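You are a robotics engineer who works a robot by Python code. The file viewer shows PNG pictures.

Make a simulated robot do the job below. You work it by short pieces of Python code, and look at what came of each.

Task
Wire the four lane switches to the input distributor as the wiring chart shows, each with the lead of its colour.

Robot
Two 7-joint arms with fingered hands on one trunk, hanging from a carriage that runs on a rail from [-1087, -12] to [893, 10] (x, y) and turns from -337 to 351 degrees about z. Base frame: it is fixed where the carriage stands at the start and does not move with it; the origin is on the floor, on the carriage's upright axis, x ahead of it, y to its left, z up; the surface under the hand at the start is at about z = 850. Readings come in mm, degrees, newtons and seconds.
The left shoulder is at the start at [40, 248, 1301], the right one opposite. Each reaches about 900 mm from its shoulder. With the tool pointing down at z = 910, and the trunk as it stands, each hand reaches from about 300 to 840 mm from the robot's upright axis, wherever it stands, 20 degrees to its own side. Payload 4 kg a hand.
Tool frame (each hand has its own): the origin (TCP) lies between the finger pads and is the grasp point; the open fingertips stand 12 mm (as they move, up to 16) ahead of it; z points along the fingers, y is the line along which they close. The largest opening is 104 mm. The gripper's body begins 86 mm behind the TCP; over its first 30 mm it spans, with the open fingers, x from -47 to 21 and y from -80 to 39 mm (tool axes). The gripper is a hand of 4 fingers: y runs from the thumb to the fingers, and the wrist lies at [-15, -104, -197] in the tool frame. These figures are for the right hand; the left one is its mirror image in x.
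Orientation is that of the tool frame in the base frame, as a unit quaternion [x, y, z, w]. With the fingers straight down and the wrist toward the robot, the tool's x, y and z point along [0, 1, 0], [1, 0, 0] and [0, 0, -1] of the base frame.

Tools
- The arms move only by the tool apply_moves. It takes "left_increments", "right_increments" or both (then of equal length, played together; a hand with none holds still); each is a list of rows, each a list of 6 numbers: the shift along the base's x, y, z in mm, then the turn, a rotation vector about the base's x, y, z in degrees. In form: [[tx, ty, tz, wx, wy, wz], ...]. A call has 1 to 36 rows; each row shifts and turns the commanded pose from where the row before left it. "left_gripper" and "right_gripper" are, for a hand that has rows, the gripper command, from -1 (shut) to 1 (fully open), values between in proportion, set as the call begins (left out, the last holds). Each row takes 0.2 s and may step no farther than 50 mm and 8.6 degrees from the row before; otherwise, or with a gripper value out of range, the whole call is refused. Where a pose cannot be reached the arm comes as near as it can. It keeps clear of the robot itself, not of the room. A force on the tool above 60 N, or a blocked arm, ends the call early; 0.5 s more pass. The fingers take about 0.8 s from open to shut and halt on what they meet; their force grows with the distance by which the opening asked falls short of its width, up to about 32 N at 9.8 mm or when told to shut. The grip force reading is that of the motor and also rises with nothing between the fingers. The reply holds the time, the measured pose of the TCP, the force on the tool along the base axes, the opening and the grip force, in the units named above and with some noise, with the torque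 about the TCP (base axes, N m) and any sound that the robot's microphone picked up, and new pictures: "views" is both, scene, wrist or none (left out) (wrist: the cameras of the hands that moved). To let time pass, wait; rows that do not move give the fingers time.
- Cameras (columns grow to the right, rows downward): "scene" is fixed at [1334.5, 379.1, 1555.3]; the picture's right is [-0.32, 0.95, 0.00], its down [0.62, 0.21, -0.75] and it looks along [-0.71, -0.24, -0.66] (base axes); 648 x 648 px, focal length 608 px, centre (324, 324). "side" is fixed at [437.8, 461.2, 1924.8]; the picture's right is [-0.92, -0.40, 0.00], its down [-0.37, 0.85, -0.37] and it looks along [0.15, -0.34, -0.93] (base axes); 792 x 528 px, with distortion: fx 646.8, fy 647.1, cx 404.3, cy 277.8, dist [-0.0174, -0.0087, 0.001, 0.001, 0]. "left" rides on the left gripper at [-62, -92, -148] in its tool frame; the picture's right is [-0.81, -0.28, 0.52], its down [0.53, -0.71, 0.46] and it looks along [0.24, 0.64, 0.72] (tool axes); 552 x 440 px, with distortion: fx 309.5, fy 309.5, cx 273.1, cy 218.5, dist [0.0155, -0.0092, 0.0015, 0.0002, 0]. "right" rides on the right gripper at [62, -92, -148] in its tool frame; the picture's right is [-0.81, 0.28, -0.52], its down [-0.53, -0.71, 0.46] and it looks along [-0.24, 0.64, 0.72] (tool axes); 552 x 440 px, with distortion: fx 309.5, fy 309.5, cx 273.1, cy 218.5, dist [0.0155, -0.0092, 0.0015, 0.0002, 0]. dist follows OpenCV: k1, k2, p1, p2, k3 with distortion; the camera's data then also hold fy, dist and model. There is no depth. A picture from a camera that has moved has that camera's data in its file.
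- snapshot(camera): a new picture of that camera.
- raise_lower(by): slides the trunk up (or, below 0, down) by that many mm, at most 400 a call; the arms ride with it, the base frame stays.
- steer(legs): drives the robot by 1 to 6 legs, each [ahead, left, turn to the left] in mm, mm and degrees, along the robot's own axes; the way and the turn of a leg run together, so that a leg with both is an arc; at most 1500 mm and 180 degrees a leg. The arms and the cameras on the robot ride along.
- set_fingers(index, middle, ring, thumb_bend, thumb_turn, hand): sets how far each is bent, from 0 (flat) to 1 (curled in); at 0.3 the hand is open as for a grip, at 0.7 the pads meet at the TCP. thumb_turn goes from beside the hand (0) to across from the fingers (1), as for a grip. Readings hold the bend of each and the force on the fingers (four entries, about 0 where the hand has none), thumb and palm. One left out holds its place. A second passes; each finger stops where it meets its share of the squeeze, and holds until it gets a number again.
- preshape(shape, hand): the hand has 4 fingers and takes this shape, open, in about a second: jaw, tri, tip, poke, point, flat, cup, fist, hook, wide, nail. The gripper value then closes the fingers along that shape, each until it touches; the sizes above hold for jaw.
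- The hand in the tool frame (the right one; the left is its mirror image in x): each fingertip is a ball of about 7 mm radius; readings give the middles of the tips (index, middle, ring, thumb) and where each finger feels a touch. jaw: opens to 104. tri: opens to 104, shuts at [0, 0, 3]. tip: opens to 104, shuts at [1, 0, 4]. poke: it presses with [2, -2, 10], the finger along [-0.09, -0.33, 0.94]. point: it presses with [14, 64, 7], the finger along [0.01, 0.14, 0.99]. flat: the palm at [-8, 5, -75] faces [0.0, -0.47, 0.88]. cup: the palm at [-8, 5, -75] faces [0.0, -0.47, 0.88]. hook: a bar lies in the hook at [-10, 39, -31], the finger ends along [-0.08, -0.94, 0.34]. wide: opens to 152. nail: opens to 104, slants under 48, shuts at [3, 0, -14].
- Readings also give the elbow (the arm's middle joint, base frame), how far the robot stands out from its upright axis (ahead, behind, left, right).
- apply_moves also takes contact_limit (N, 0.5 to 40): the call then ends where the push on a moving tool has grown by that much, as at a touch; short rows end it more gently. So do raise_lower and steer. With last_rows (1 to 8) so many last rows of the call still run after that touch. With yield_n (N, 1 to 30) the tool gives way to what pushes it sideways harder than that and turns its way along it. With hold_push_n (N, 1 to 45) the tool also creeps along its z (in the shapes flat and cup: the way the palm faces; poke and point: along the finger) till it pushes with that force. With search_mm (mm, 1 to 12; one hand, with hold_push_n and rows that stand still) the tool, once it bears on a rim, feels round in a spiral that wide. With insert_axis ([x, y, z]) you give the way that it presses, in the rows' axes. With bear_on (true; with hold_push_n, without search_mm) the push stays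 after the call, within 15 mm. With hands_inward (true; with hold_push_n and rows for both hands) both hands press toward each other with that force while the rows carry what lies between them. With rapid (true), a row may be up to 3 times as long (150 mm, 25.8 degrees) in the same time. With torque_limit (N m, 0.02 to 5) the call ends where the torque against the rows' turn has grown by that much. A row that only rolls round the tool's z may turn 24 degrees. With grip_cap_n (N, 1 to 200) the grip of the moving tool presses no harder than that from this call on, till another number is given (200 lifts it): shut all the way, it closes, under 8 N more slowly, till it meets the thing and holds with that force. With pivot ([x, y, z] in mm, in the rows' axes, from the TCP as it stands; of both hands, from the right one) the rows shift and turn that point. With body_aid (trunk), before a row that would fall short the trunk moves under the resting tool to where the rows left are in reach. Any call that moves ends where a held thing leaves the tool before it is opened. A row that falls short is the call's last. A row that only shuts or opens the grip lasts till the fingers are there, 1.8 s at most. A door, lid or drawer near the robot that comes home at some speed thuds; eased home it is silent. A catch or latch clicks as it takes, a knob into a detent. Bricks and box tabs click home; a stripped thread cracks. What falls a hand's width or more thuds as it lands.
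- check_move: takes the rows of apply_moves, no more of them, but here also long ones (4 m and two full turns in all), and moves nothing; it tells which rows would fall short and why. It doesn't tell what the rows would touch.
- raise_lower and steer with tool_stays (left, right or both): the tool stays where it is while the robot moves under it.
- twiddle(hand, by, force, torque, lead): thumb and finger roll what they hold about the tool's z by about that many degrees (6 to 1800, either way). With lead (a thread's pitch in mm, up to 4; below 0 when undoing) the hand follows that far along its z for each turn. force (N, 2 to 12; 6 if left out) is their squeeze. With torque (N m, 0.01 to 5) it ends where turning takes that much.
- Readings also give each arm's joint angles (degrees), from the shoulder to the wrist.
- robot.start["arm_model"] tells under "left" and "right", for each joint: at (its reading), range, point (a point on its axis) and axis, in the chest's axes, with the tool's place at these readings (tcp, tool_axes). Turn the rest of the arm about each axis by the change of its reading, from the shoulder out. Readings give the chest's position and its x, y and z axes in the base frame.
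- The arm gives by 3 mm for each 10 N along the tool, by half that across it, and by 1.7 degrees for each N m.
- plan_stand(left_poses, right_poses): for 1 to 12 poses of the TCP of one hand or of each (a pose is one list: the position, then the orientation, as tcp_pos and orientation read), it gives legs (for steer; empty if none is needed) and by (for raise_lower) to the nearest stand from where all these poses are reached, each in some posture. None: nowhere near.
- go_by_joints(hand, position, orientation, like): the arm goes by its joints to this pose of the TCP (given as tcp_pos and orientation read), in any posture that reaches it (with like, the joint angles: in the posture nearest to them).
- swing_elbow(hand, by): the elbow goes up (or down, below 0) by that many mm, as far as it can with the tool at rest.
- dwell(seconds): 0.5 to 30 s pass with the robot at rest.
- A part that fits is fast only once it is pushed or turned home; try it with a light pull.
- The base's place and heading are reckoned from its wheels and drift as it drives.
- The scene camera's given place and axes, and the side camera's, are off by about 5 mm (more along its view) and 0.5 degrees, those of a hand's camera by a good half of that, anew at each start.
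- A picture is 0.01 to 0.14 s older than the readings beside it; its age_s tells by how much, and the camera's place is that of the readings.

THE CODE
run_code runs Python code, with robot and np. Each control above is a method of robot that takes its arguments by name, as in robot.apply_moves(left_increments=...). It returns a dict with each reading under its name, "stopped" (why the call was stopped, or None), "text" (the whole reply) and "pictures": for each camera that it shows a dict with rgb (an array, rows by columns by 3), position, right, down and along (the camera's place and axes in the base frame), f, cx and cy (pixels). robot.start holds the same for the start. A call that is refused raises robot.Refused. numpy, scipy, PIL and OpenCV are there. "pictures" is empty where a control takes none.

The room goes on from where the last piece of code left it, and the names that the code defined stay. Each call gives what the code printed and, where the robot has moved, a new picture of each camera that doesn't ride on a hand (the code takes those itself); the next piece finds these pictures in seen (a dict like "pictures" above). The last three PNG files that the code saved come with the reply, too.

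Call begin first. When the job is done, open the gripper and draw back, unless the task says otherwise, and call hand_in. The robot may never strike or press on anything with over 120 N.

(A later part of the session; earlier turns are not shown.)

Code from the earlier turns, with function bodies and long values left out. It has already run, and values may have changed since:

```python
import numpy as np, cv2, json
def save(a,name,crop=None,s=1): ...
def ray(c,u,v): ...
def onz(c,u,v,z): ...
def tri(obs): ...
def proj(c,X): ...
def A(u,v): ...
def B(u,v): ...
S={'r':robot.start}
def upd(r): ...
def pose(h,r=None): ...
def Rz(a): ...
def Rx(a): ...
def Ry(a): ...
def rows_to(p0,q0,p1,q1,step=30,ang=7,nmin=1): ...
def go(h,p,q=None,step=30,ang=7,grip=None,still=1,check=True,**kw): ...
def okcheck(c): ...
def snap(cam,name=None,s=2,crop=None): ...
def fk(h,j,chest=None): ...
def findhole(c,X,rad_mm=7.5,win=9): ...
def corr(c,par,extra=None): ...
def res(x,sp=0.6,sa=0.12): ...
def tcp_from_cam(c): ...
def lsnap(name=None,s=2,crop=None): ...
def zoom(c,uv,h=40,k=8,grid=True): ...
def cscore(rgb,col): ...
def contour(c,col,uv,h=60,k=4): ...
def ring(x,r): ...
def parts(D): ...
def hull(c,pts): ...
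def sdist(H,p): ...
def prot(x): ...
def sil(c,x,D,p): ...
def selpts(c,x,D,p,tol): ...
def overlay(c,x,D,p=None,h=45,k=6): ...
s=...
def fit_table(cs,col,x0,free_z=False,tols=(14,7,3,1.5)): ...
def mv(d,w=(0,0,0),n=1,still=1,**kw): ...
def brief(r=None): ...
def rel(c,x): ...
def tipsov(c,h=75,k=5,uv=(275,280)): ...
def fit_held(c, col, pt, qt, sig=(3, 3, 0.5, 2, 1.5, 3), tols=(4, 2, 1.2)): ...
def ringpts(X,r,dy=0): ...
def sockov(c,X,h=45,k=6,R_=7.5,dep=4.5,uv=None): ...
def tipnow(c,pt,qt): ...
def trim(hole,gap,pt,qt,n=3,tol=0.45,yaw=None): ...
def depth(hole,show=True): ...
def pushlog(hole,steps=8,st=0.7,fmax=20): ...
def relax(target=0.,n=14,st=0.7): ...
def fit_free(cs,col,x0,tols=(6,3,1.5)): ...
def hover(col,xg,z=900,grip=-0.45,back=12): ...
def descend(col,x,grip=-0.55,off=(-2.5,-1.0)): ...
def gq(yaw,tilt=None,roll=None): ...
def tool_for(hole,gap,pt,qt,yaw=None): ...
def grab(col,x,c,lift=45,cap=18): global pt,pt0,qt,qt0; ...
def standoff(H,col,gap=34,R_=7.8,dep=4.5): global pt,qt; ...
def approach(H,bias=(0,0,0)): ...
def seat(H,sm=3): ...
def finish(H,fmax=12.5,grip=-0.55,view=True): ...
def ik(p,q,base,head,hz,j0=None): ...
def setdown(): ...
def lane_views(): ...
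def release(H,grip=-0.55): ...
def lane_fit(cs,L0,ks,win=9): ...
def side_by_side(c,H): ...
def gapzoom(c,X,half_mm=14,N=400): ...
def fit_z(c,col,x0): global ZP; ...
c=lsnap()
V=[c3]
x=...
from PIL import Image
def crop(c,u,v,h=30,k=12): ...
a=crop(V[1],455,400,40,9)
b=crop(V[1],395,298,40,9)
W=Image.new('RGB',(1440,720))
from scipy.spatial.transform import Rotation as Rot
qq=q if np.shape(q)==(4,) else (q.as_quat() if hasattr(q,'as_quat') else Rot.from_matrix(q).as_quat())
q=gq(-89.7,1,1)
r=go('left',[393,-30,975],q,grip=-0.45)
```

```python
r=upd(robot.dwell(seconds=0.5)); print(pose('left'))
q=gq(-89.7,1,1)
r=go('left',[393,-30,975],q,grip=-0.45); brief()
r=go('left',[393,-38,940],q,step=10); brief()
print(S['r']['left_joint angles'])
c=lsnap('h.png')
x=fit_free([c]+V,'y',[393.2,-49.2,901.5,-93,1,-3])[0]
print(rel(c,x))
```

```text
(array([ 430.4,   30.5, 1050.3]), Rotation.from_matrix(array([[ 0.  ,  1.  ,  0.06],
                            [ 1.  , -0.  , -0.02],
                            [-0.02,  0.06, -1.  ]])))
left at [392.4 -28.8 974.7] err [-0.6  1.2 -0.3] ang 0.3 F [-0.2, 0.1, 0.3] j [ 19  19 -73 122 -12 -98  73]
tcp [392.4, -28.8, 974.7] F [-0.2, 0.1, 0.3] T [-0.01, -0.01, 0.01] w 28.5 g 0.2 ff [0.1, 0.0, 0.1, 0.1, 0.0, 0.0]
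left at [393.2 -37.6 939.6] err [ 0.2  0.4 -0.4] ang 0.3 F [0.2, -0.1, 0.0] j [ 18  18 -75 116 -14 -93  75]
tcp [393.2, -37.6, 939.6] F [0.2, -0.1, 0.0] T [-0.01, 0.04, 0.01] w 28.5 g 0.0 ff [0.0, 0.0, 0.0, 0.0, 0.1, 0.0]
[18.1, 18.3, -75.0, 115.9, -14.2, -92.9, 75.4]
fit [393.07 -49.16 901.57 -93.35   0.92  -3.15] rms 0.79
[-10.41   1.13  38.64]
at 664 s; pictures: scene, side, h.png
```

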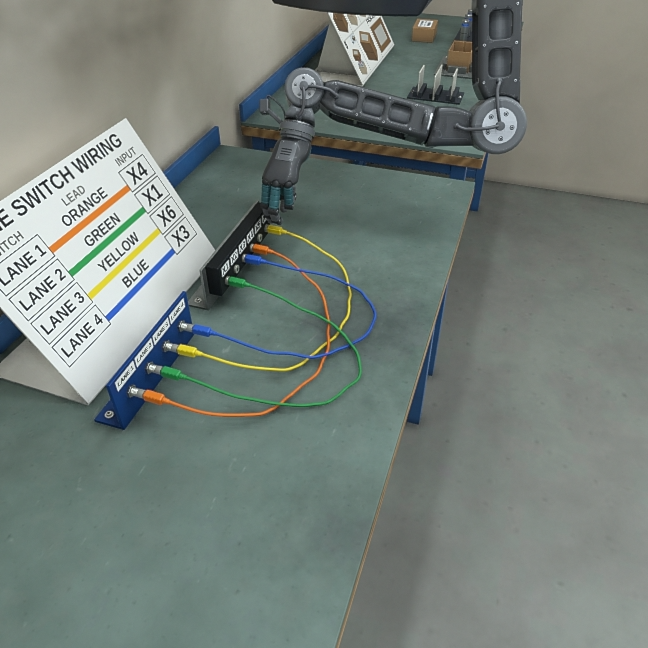

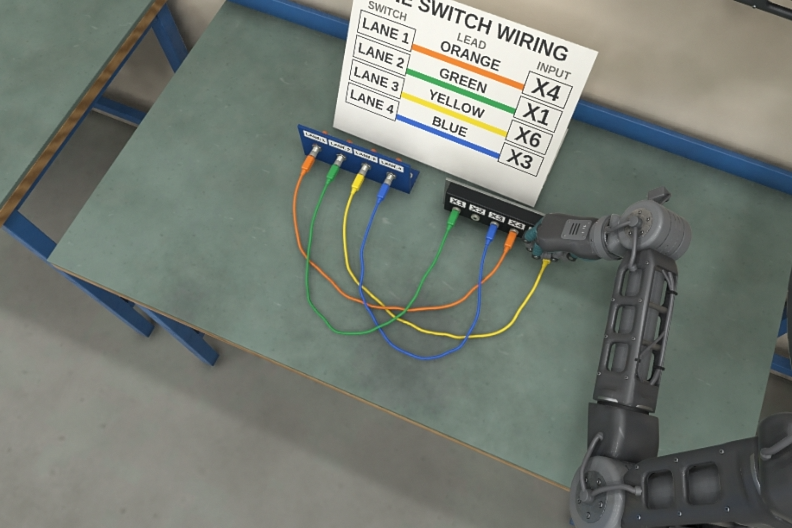

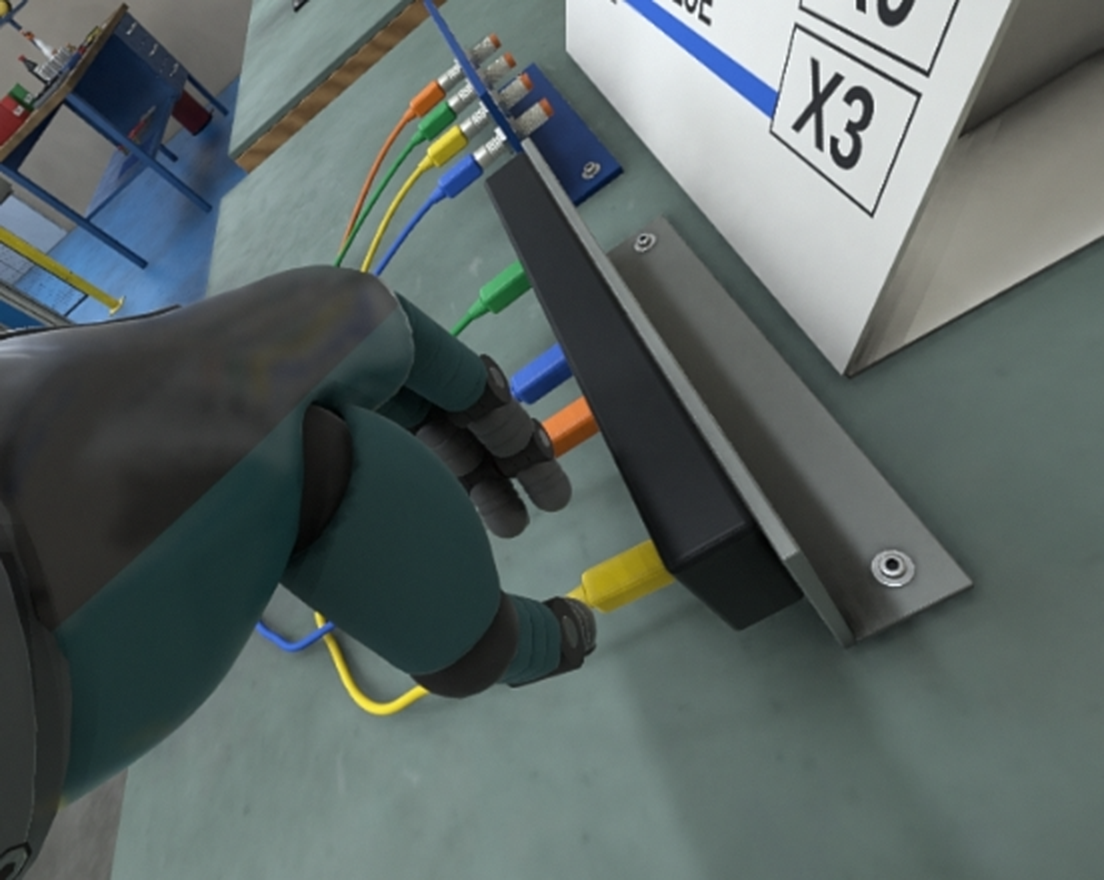

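```python
r=go('left',[393,-43,918],q,step=8,contact_limit=4); brief()
r=go('left',[393,-45.5,905.5],q,step=4,contact_limit=4); brief()
c=lsnap('h.png')
x=fit_z(c,'y',[393.2,-49.2,901.5,-93,1,-3])
x=x[0] if isinstance(x,tuple) else x
print(np.round(x,2),rel(c,x))
```

```text
left at [393.5 -43.9 919.1] err [ 0.5 -0.9  1.1] ang 0.6 F [0.0, -0.6, 0.2] j [ 17  17 -76 112 -16 -90  77]
tcp [393.5, -43.9, 919.1] F [0.0, -0.6, 0.2] T [0.0, -0.02, 0.0] w 28.5 g 0.1 ff [0.0, 0.0, 0.0, 0.1, 0.1, 0.0]
left at [393.8 -47.8 904.4] err [ 0.8 -2.3 -1.1] ang 0.4 F [0.3, -0.2, 0.5] j [ 17  17 -76 110 -17 -88  78]
tcp [393.8, -47.8, 904.4] F [0.3, -0.2, 0.5] T [0.02, 0.05, 0.03] w 28.5 g 0.1 ff [0.1, 0.1, 0.1, 0.0, 0.1, 0.0]
plug [396.66 -48.61 899.7  -93.57  -0.     0.  ] rms 0.17 [114]
[396.66 -48.61 899.7  -93.57  -0.     0.  ] [-2.15  2.83  5.79]
at 666 s; pictures: scene, side, h.png
```

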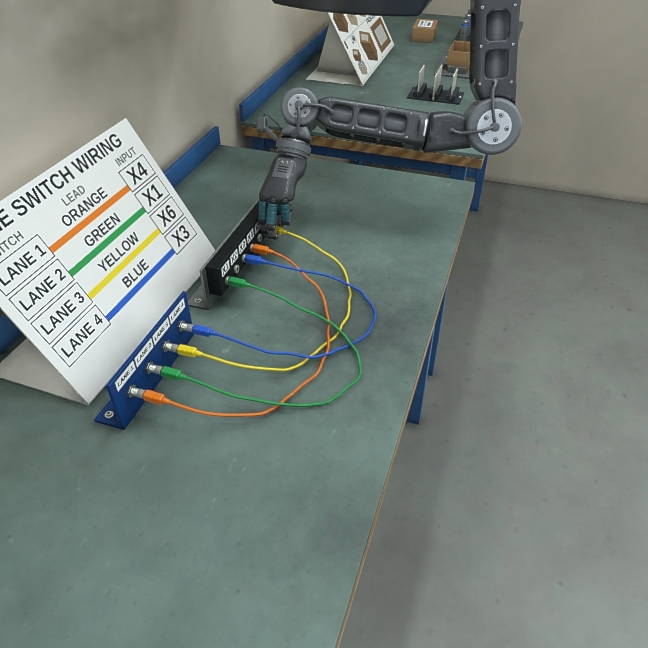

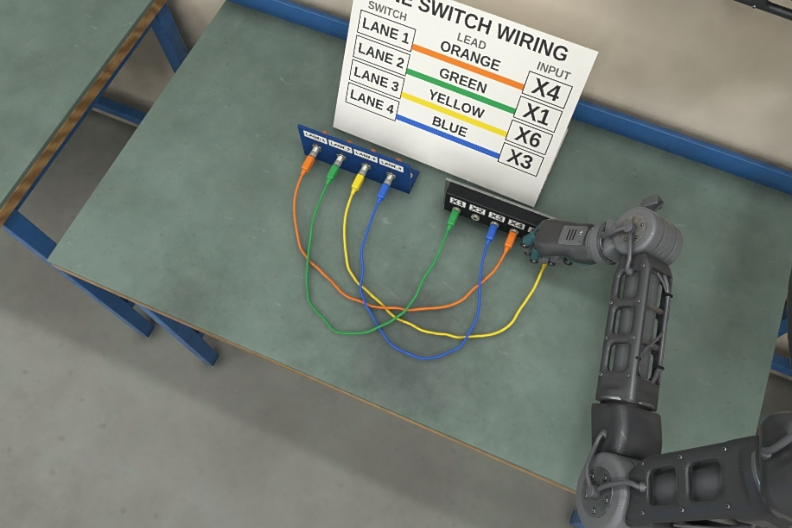

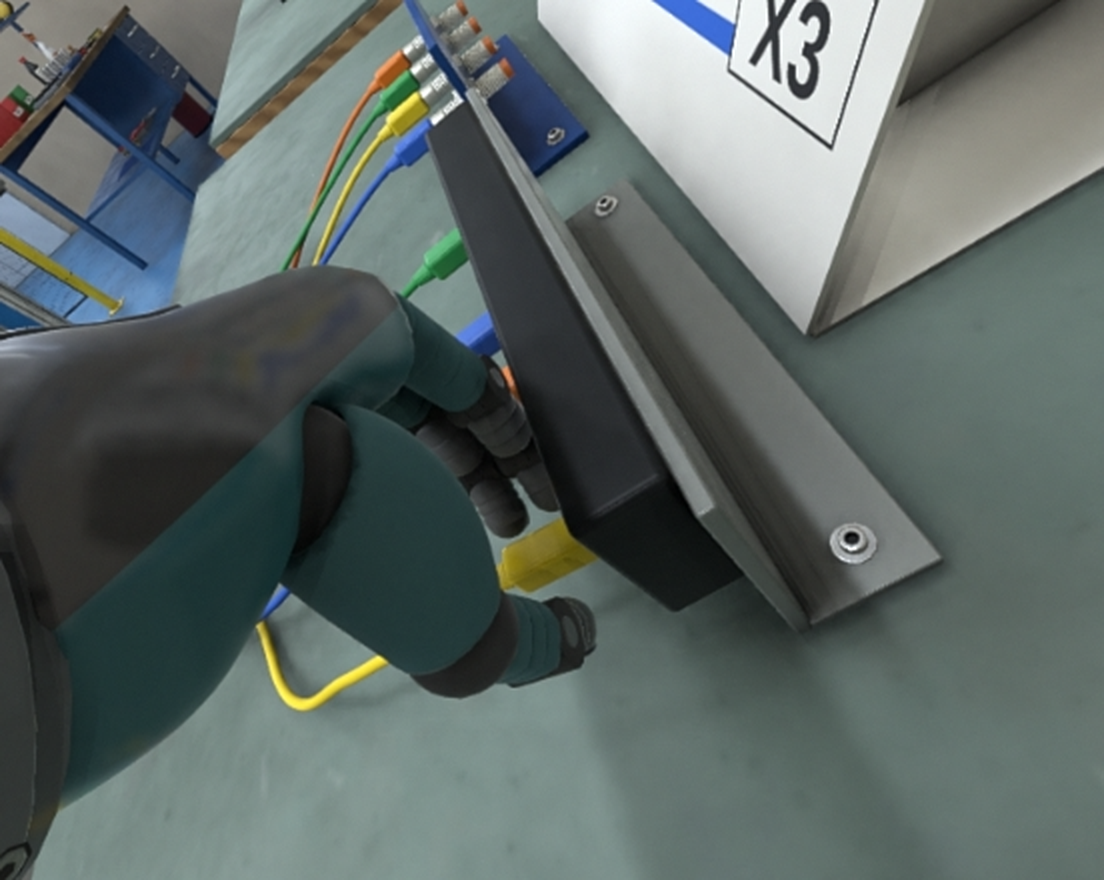

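```python
def rd(t=0.6,p=True):
    r=upd(robot.dwell(seconds=t))
    if p: print('tcp',r['left_tcp_pos'],'F',r['left_mean force'],'T',r['left_torque'],'w',r['left_width'],'g',r['left_grasp_force'],'ff',r['left_finger forces'][:4], [l for l in r['text'].split('\n') if 'sound' in l.lower() or 'heard' in l.lower()])
    return r
mv([1.2,1.0,0.5],n=2); r=rd(1.0); F0=np.array(r['left_mean force'])
r=mv([0,0,0],n=6,left_gripper=-1,grip_cap_n=7); r=rd()
print(r['left_fingertips'])
c=lsnap('h.png')
```

```text
tcp [394.0, -47.5, 904.8] F [-0.19, -0.02, -0.16] T [0.0, 0.01, 0.01] w 28.5 g 0.1 ff [0.0, 0.1, 0.0, 0.0] []
tcp [394.4, -47.4, 904.7] F [0.68, -0.11, 0.24] T [0.01, -0.01, 0.04] w 7.2 g 7.2 ff [4.4, 3.2, 0.1, 0.0] []
[[-7.9, 9.7, 4.6], [9.5, 10.3, 4.2], [25.5, -3.5, -66.1], [0.3, -13.9, 3.3]]
at 671 s; pictures: scene, side, h.png
```

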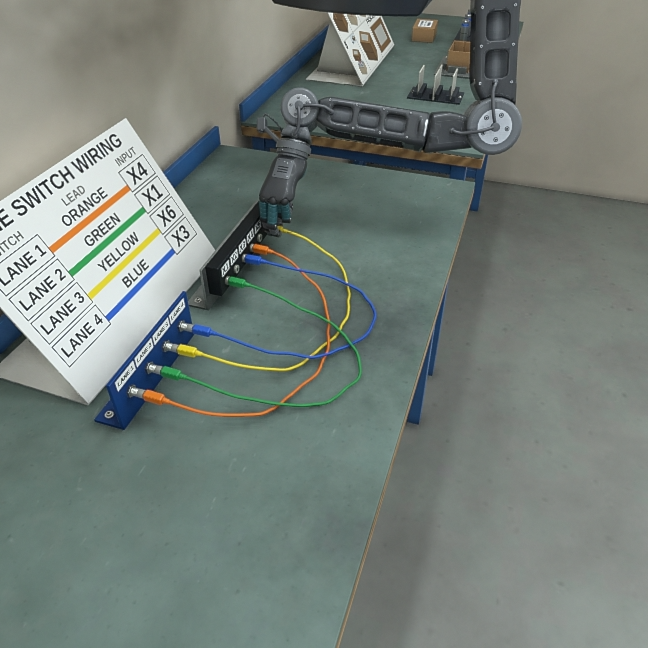

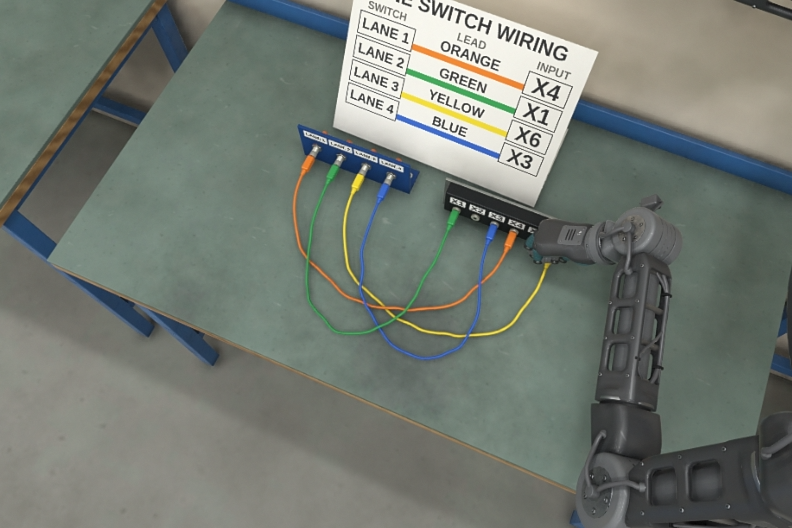

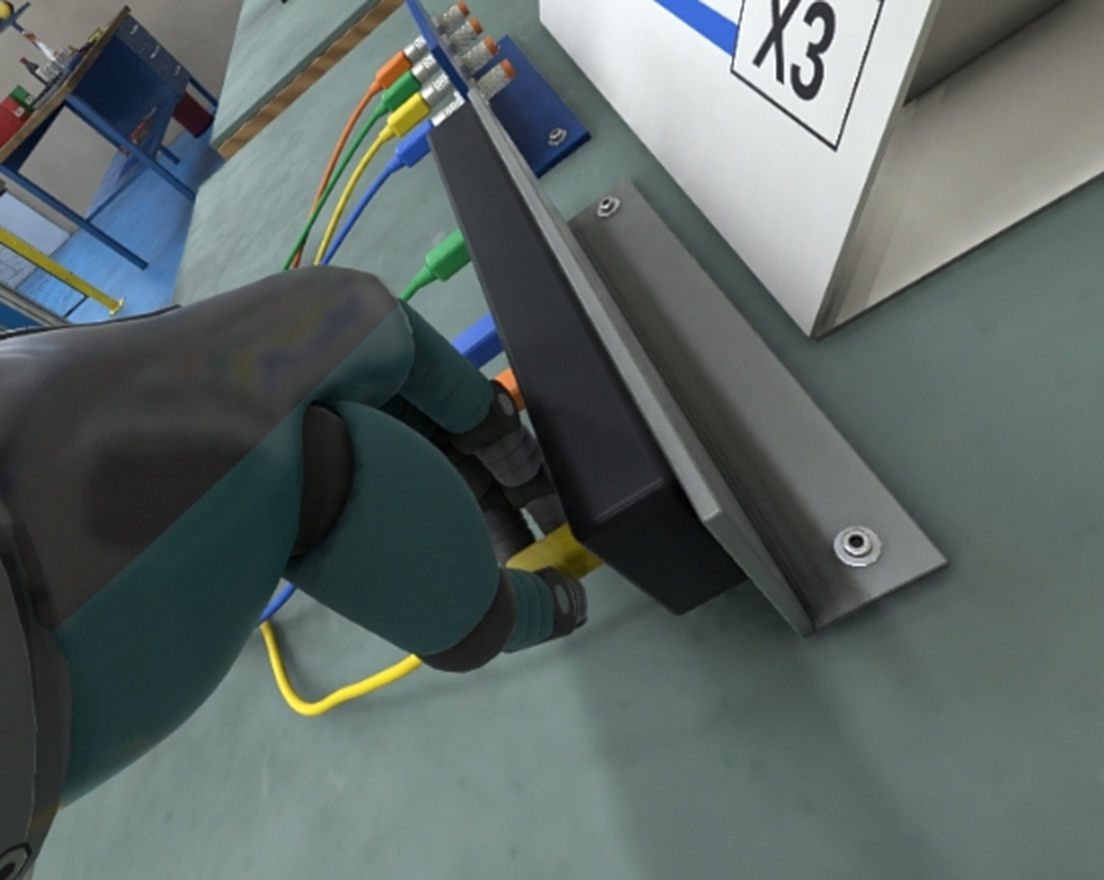

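```python
r=mv([0,0,0],n=4,left_gripper=-1,grip_cap_n=20); r=rd()
print(r['left_fingertips'])
def sweep(ax,sg,lim=2.0,n=5,st=0.5):
    d=np.zeros(3); d[ax]=sg*st; tot=0
    for i in range(n):
        mv(list(d),n=1); tot+=sg*st
        r=rd(0.6)
        if -sg*r['left_mean force'][ax]>lim: break
    print('moved',ax,tot)
    return tot
a=sweep(0,-1)
```

```text
tcp [394.1, -47.7, 904.6] F [0.5, -0.62, 0.21] T [-0.03, -0.02, -0.01] w 6.1 g 20.2 ff [11.0, 9.1, 0.0, 0.1] []
[[-8.4, 8.8, 4.4], [8.2, 8.7, 3.9], [25.5, -3.5, -66.1], [-0.8, -13.3, 2.3]]
tcp [394.1, -47.8, 904.6] F [0.78, -0.74, 0.14] T [-0.02, 0.02, 0.01] w 5.7 g 19.2 ff [10.8, 8.9, 0.0, 0.0] []
tcp [394.0, -47.6, 905.2] F [0.83, -2.48, 0.08] T [0.0, 0.02, 0.0] w 5.8 g 20.2 ff [10.9, 9.0, 0.0, 0.0] []
tcp [393.5, -46.8, 905.6] F [2.34, -2.1, -0.03] T [0.03, 0.03, 0.05] w 5.6 g 20.1 ff [11.3, 9.2, 0.0, 0.0] []
moved 0 -1.5
at 676 s; pictures: scene, side
```

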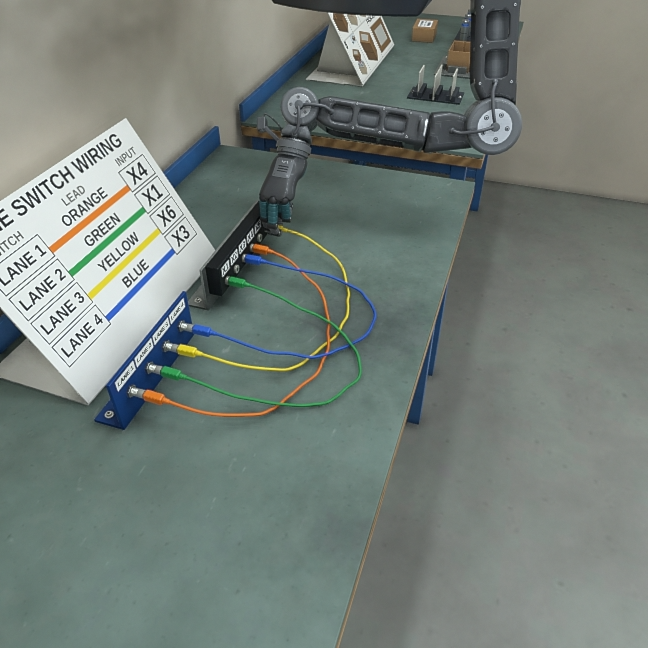

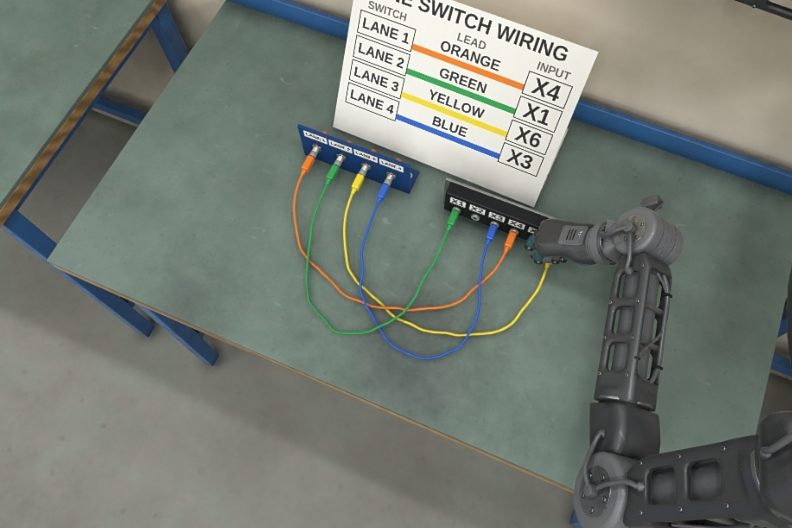

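```python
mv([0.5,-1.0,0],n=1); r=rd()
if r['left_mean force'][1]<0: mv([0,-0.8,0],n=1); r=rd()
b=sweep(0,+1,lim=1.8,n=8)
```

```text
tcp [393.5, -47.0, 905.4] F [2.49, -0.28, 0.09] T [0.03, -0.01, 0.04] w 5.8 g 20.3 ff [11.4, 9.5, 0.0, 0.0] []
tcp [393.5, -47.2, 905.6] F [2.06, 1.58, -1.05] T [0.03, 0.01, 0.07] w 5.8 g 20.0 ff [11.3, 9.4, 0.0, 0.0] []
tcp [393.5, -47.2, 905.7] F [2.05, 1.85, -1.09] T [0.02, -0.01, 0.07] w 5.8 g 20.4 ff [11.4, 9.5, 0.0, 0.0] []
tcp [396.3, -46.7, 903.7] F [3.69, 3.37, 0.02] T [0.08, -0.02, 0.06] w 5.5 g 20.0 ff [11.8, 10.5, 0.1, 0.1] []
tcp [395.1, -47.2, 904.2] F [2.33, 1.35, 0.27] T [0.05, -0.01, 0.05] w 5.8 g 19.8 ff [10.7, 9.6, 0.0, 0.0] []
tcp [395.3, -47.4, 904.5] F [0.43, 2.11, -0.06] T [0.01, -0.03, -0.03] w 6.1 g 19.9 ff [9.9, 9.6, 0.1, 0.0] []
tcp [395.3, -47.4, 904.5] F [-0.03, 1.84, -0.62] T [0.05, -0.01, 0.02] w 6.1 g 19.8 ff [9.8, 9.6, 0.1, 0.0] []
tcp [395.5, -47.5, 904.2] F [-0.67, 2.39, 0.4] T [0.02, -0.01, -0.02] w 6.1 g 20.1 ff [9.9, 9.4, 0.1, 0.0] []
tcp [395.5, -47.4, 905.1] F [-1.2, 1.96, 0.1] T [0.01, 0.02, -0.04] w 6.1 g 20.8 ff [9.5, 8.9, 0.0, 0.1] []
tcp [395.5, -47.4, 905.1] F [-1.57, 1.43, 0.1] T [0.0, 0.01, -0.01] w 6.1 g 20.2 ff [9.5, 9.0, 0.1, 0.1] []
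moved 0 4.0
at 688 s; pictures: scene, side
```

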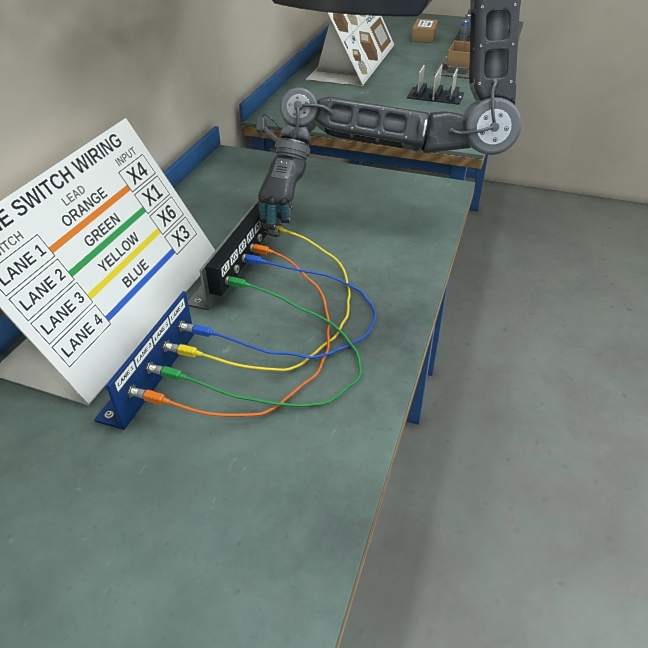

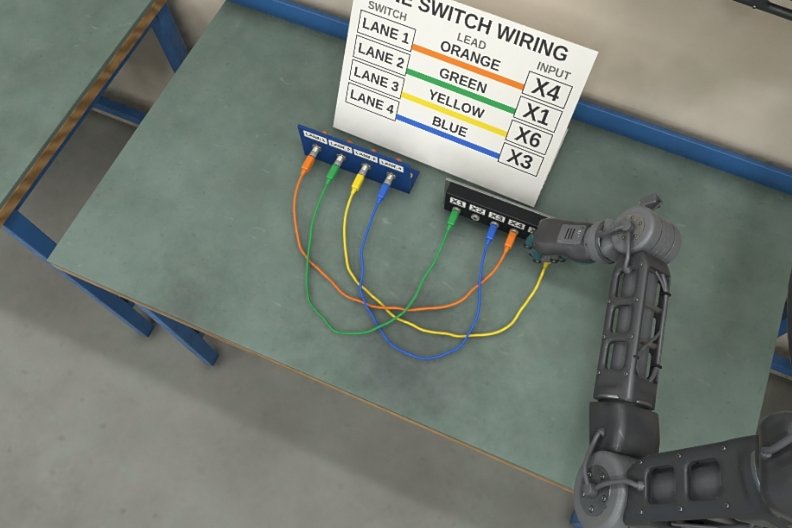

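```python
mv([-1.8,0,0],n=2,left_gripper=-1,grip_cap_n=24); r=rd()
for i in range(14):
    F=np.array(r['left_mean force'])
    d=np.array([np.clip(0.4*(F[0]-0.3),-0.6,0.6), 0, np.clip(0.25*(F[2]-0.5),-0.5,0.5)])
    if F[1]<12: d[1]=-1.0
    if F[1]>=12 and abs(F[0]-0.3)<0.8 and abs(F[2]-0.5)<1.0: break
    r0=mv(list(d),n=1)
    if 'sound' in r0['text'].lower(): print([l for l in r0['text'].split('\n') if 'sound' in l.lower()])
    r=rd()
print(r['left_fingertips'])
```

```text
tcp [394.8, -46.9, 904.2] F [-0.85, 0.86, -0.19] T [0.04, -0.03, -0.04] w 4.8 g 24.5 ff [11.2, 12.6, 0.1, 0.0] []
tcp [394.6, -46.9, 904.1] F [0.49, 2.64, -0.23] T [-0.02, 0.02, 0.02] w 4.9 g 24.4 ff [12.0, 13.6, 0.0, 0.1] []
tcp [394.8, -47.2, 903.9] F [-0.09, 5.81, 1.09] T [-0.03, 0.01, -0.01] w 4.4 g 24.0 ff [11.8, 13.4, 0.0, 0.1] []
tcp [394.8, -47.2, 903.9] F [0.06, 5.0, 1.27] T [-0.01, -0.03, -0.04] w 4.4 g 23.8 ff [11.9, 13.4, 0.0, 0.0] []
tcp [395.0, -46.4, 904.0] F [0.34, 6.15, 0.06] T [0.08, -0.01, 0.02] w 4.2 g 24.2 ff [11.5, 9.1, 0.0, 0.0] []
tcp [395.4, -48.0, 903.6] F [0.76, 8.57, 0.52] T [0.04, 0.03, 0.06] w 4.1 g 23.9 ff [12.3, 11.2, 0.0, 0.1] []
tcp [394.9, -48.6, 903.8] F [-0.28, 9.2, 1.06] T [0.03, -0.05, -0.08] w 3.9 g 24.3 ff [12.1, 10.6, 0.0, 0.1] []
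tcp [395.1, -49.5, 903.3] F [0.32, 9.87, 0.59] T [0.03, -0.02, -0.02] w 3.4 g 24.2 ff [11.7, 10.4, 0.0, 0.0] []
tcp [394.9, -48.3, 903.0] F [0.52, 12.51, 1.03] T [0.01, 0.02, 0.0] w 3.4 g 24.1 ff [10.8, 13.9, 0.0, 0.1] []
[[-9.0, 8.0, 5.2], [6.1, 7.9, 4.4], [25.5, -3.5, -66.1], [0.3, -13.9, 2.4]]
at 700 s; pictures: scene, side
```

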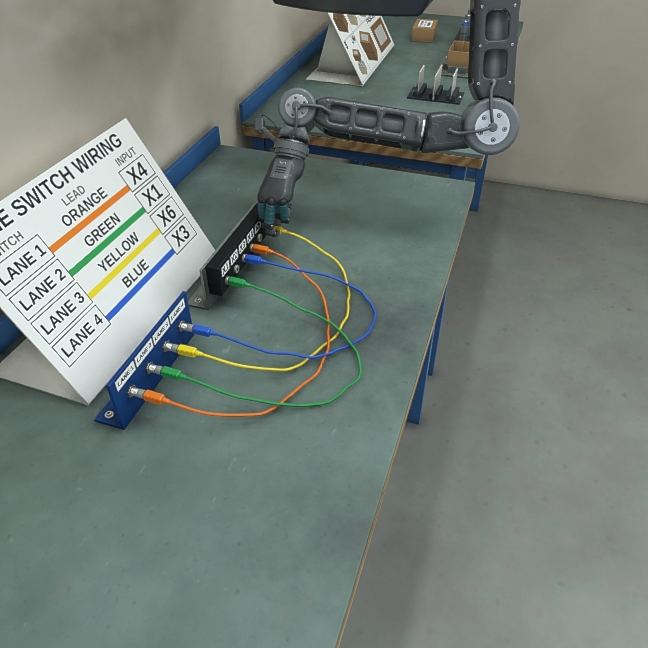

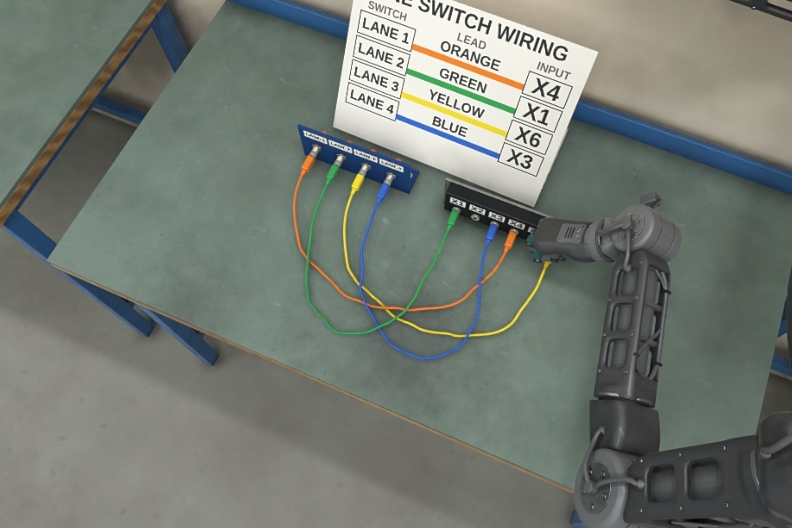

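```python
for i in range(16):
    F=np.array(r['left_mean force'])
    d=np.array([np.clip(0.4*(F[0]-0.2),-0.6,0.6), 0, np.clip(0.25*(F[2]-0.3),-0.5,0.5)])
    if F[1]>2.5: d[1]=0.9 if F[1]>4 else 0.5
    if F[1]<=2.5 and abs(F[0]-0.2)<0.7 and abs(F[2]-0.3)<0.8: break
    mv(list(d),n=1); r=rd()
mv([0,0,0],n=3,left_gripper=-1,grip_cap_n=8); r=rd()
mv([0,0,0],n=5,left_gripper=-0.5); r=rd()
mv([0,4,35],n=7); brief()
go('left',[440,-8,960],gq(-90,1,3),step=15)
go('left',[440,-8,945],gq(-90,1,3),step=15,still=3)
c=lsnap('h.png')
a=crop(c,412,330,40,9); b=crop(c,352,236,40,9)
W=Image.new('RGB',(1440,720)); W.paste(a,(0,0)); W.paste(b,(720,0)); W.save('z0.png')
x=fit_z(c,'y',[393.2,-49.2,901.5,-91,1,-3])
```

```text
tcp [394.8, -48.2, 903.2] F [-0.43, 9.13, -0.18] T [0.0, -0.01, -0.07] w 4.2 g 24.4 ff [12.7, 12.2, 0.1, 0.0] []
tcp [396.4, -48.0, 904.8] F [0.4, 10.09, 0.77] T [0.06, 0.03, -0.03] w 3.2 g 24.1 ff [10.9, 13.3, 0.0, 0.1] []
tcp [395.7, -47.2, 904.0] F [-0.4, 7.52, -0.21] T [0.06, 0.01, -0.01] w 4.1 g 24.0 ff [14.0, 9.1, 0.0, 0.1] []
tcp [396.8, -46.2, 904.4] F [-0.49, 8.37, 0.42] T [0.05, -0.02, -0.07] w 3.2 g 24.1 ff [10.7, 12.8, 0.0, 0.0] []
tcp [396.7, -46.2, 904.5] F [1.04, 7.69, -0.03] T [0.07, -0.02, -0.04] w 3.2 g 23.9 ff [11.3, 13.2, 0.0, 0.0] []
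tcp [396.6, -46.1, 904.5] F [0.91, 5.9, 0.25] T [0.05, -0.02, -0.04] w 3.1 g 23.1 ff [12.0, 11.6, 0.0, 0.0] []
tcp [393.2, -47.1, 903.1] F [-1.11, 3.92, 0.35] T [0.04, 0.01, -0.09] w 5.1 g 23.6 ff [9.6, 10.8, 0.1, 0.0] []
tcp [396.2, -47.2, 903.4] F [0.71, 4.04, 0.07] T [0.05, -0.03, 0.01] w 4.9 g 23.9 ff [11.1, 10.8, 0.1, 0.1] []
tcp [396.1, -46.8, 903.7] F [2.06, 1.58, 0.33] T [0.04, 0.0, 0.03] w 4.4 g 24.1 ff [13.3, 10.5, 0.1, 0.0] []
tcp [395.1, -45.1, 903.5] F [2.33, 2.39, -0.02] T [0.01, 0.01, 0.12] w 4.4 g 24.0 ff [14.1, 9.0, 0.0, 0.0] []
tcp [397.1, -45.0, 903.5] F [4.13, 3.64, -0.25] T [-0.01, -0.02, 0.21] w 3.1 g 24.7 ff [19.6, 9.8, 0.0, 0.1] []
tcp [397.4, -47.8, 904.6] F [1.26, 2.54, -0.2] T [0.02, 0.01, 0.07] w 3.7 g 24.3 ff [14.6, 10.3, 0.0, 0.0] []
tcp [395.9, -48.1, 904.4] F [1.51, 1.83, 0.07] T [0.01, 0.01, -0.02] w 4.6 g 24.1 ff [14.1, 9.5, 0.0, 0.1] []
tcp [395.7, -47.2, 905.6] F [-0.23, 0.56, 0.17] T [0.0, 0.04, -0.02] w 5.6 g 24.2 ff [13.8, 8.6, 0.0, 0.0] []
tcp [395.9, -46.4, 903.4] F [-0.2, 0.09, 0.03] T [-0.02, -0.03, 0.0] w 7.5 g 7.6 ff [4.8, 3.5, 0.0, 0.0] []
tcp [396.0, -46.4, 903.6] F [-0.22, 0.29, -0.24] T [0.01, 0.0, -0.04] w 26.4 g 0.1 ff [0.1, 0.0, 0.0, 0.1] []
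tcp [397.6, -42.2, 941.9] F [-0.1, 0.2, -0.2] T [0.0, 0.04, -0.01] w 26.4 g 0.0 ff [0.0, 0.0, 0.0, 0.0, 0.1, 0.0]
left at [438.3  -7.9 959.3] err [-1.7  0.1 -0.7] ang 0.3 F [0.3, 1.1, 0.3] j [ 21  23 -70 118 -10 -89  72]
left at [439.3  -7.6 943.4] err [-0.7  0.4 -1.6] ang 0.3 F [-0.5, -0.5, 0.0] j [ 21  23 -71 116 -11 -88  74]
plug [393.74 -50.61 899.7  -90.82   0.    -0.01] rms 0.21 [198]
at 727 s; pictures: scene, side, h.png, z0.png
```

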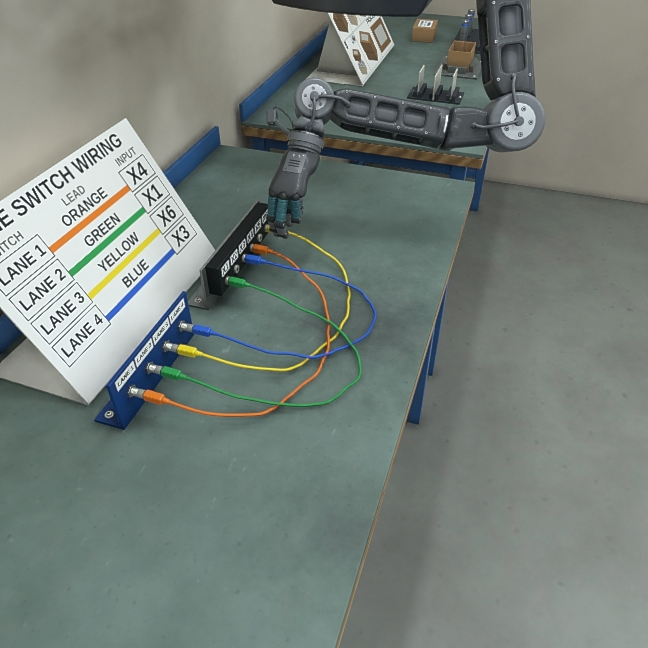

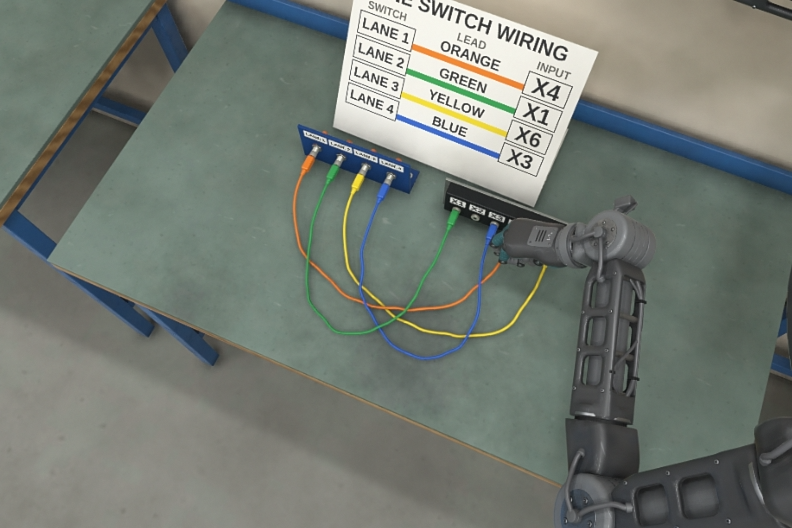

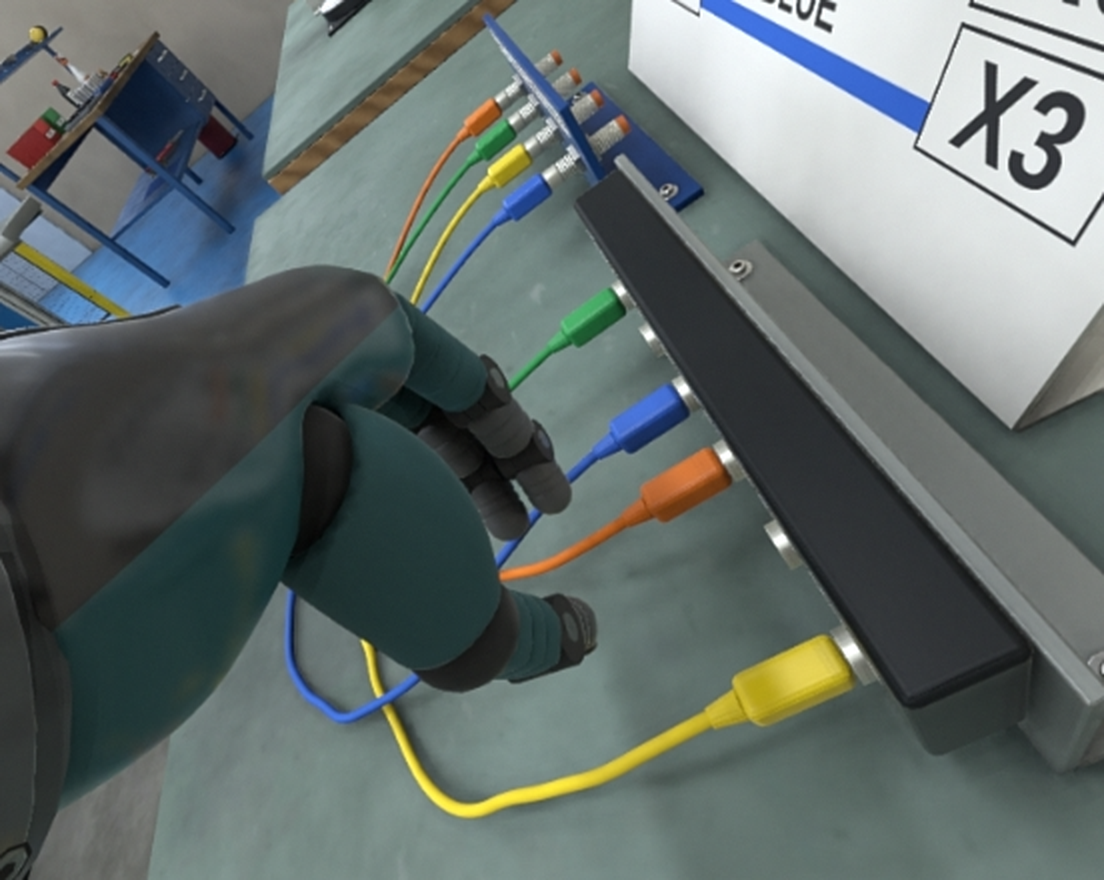

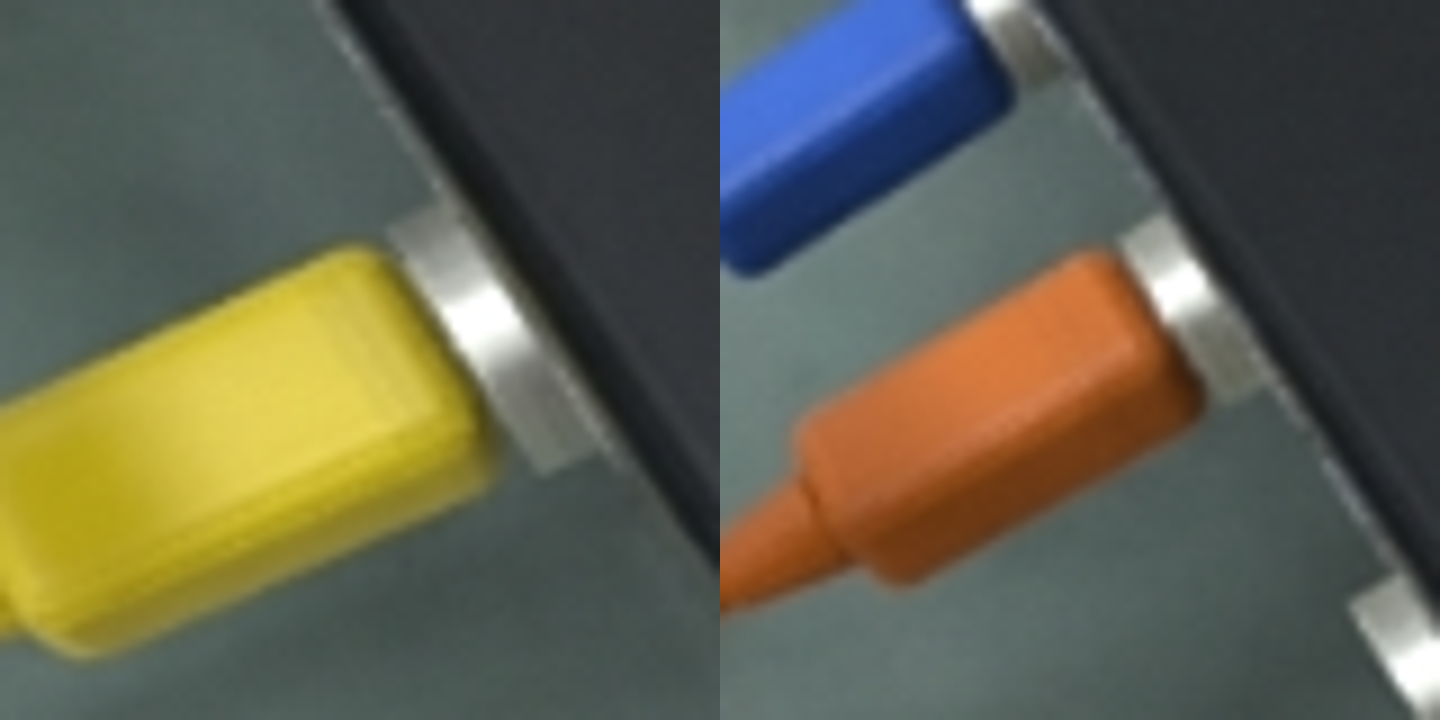

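```python
go('left',[450,20,1040],gq(-90,1,3),step=25)
mv([0,0,0],n=4,left_gripper=1,grip_cap_n=200)
go('left',[420,230,1120],gq(-90,1,3),step=30)
r=upd(robot.dwell(seconds=5)); brief()
s=robot.snapshot(camera='side')['pictures']['side']
Image.fromarray(s['rgb']).crop((270,0,630,380)).resize((1260,1330),Image.LANCZOS).save('side_z.png')
s=robot.snapshot(camera='scene')['pictures']['scene']
Image.fromarray(s['rgb']).crop((0,110,400,450)).resize((1400,1190),Image.LANCZOS).save('scene_z.png')
```

```text
left at [ 452.    20.1 1040.2] err [2.  0.1 0.2] ang 0.3 F [0.4, 0.2, -0.9] j [ 25  25 -64 128  -2 -99  67]
CHECK: left hand would fall short: row 5, 6, 7, 8 (row 5: joint 4 at its end (1 is at the shoulder); short by 30.0 mm and 0.0 degrees; the last pose is in reach with the trunk moved by 150.0 mm; with body_aid the robot looks for a place from which the rows are in reach)
left fingertips at the last pose, as now bent (base frame): [[479.0, 221.0, 1120.0], [479.0, 238.0, 1119.0], [410.0, 255.0, 1174.0], [360.0, 229.0, 1115.0]]
Traceback (most recent call last):
  File "code105", line 4, in <module>
    go('left',[420,230,1120],gq(-90,1,3),step=30)
    ~~^^^^^^^^^^^^^^^^^^^^^^^^^^^^^^^^^^^^^^^^^^^
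  File "code4", line 21, in go
    print('CHECK:',c['text']); raise RuntimeError('unreachable')
                               ^^^^^^^^^^^^^^^^^^^^^^^^^^^^^^^^^
RuntimeError: unreachable
at 730 s; pictures: scene, side
```

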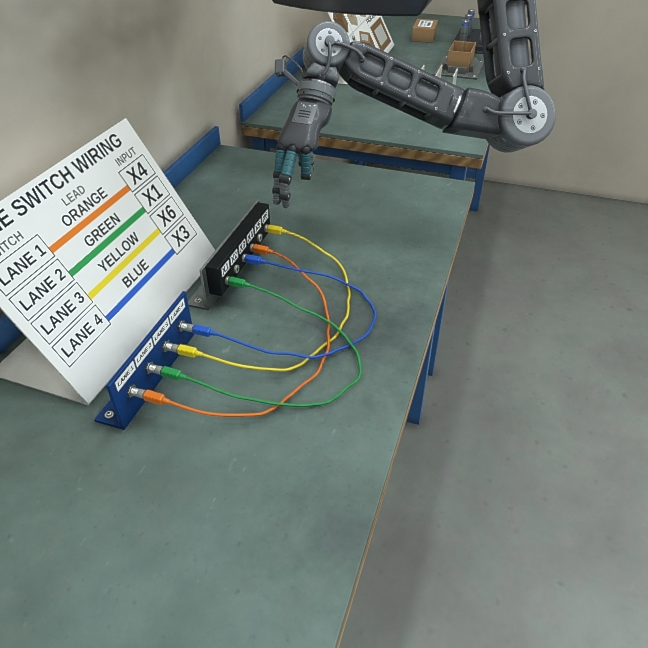

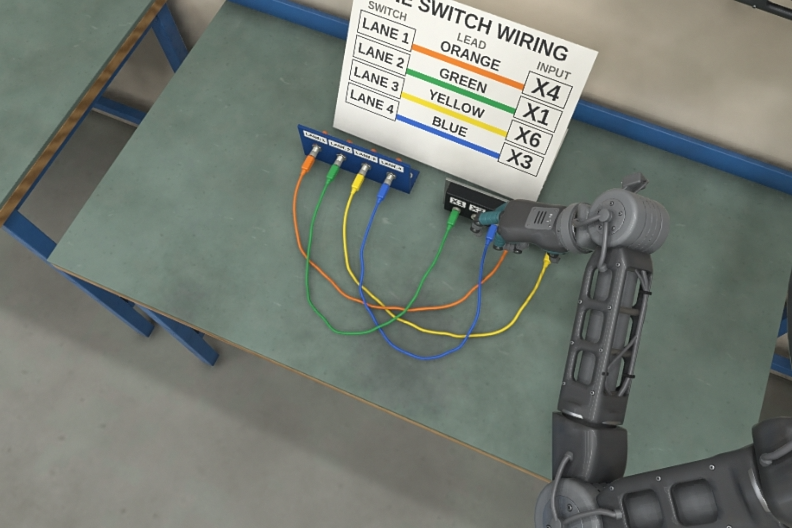

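```python
for p in ([500,300,1050],[540,280,1050],[520,200,1040]):
    try:
        go('left',p,gq(-90,1,3),step=30); break
    except RuntimeError: pass
r=upd(robot.dwell(seconds=5)); brief()
s=robot.snapshot(camera='side')['pictures']['side']
Image.fromarray(s['rgb']).crop((270,0,630,380)).resize((1260,1330),Image.LANCZOS).save('side_z.png')
s=robot.snapshot(camera='scene')['pictures']['scene']
Image.fromarray(s['rgb']).crop((0,110,400,450)).resize((1400,1190),Image.LANCZOS).save('scene_z.png')
```

```text
left at [ 501.9  299.8 1049. ] err [ 1.9 -0.2 -1. ] ang 0.2 F [0.3, 0.5, -0.6] j [ 12  80 -38 133  29 -56  65]
tcp [501.8, 300.0, 1049.0] F [-0.6, -0.5, -0.6] T [0.0, 0.04, 0.02] w 98.5 g 0.1 ff [0.1, 0.1, 0.0, 0.0, 0.0, 0.0]
   | left_mean force: [-0.03, 0.06, -0.08]
at 737 s; pictures: scene, side, side_z.png, scene_z.png
```

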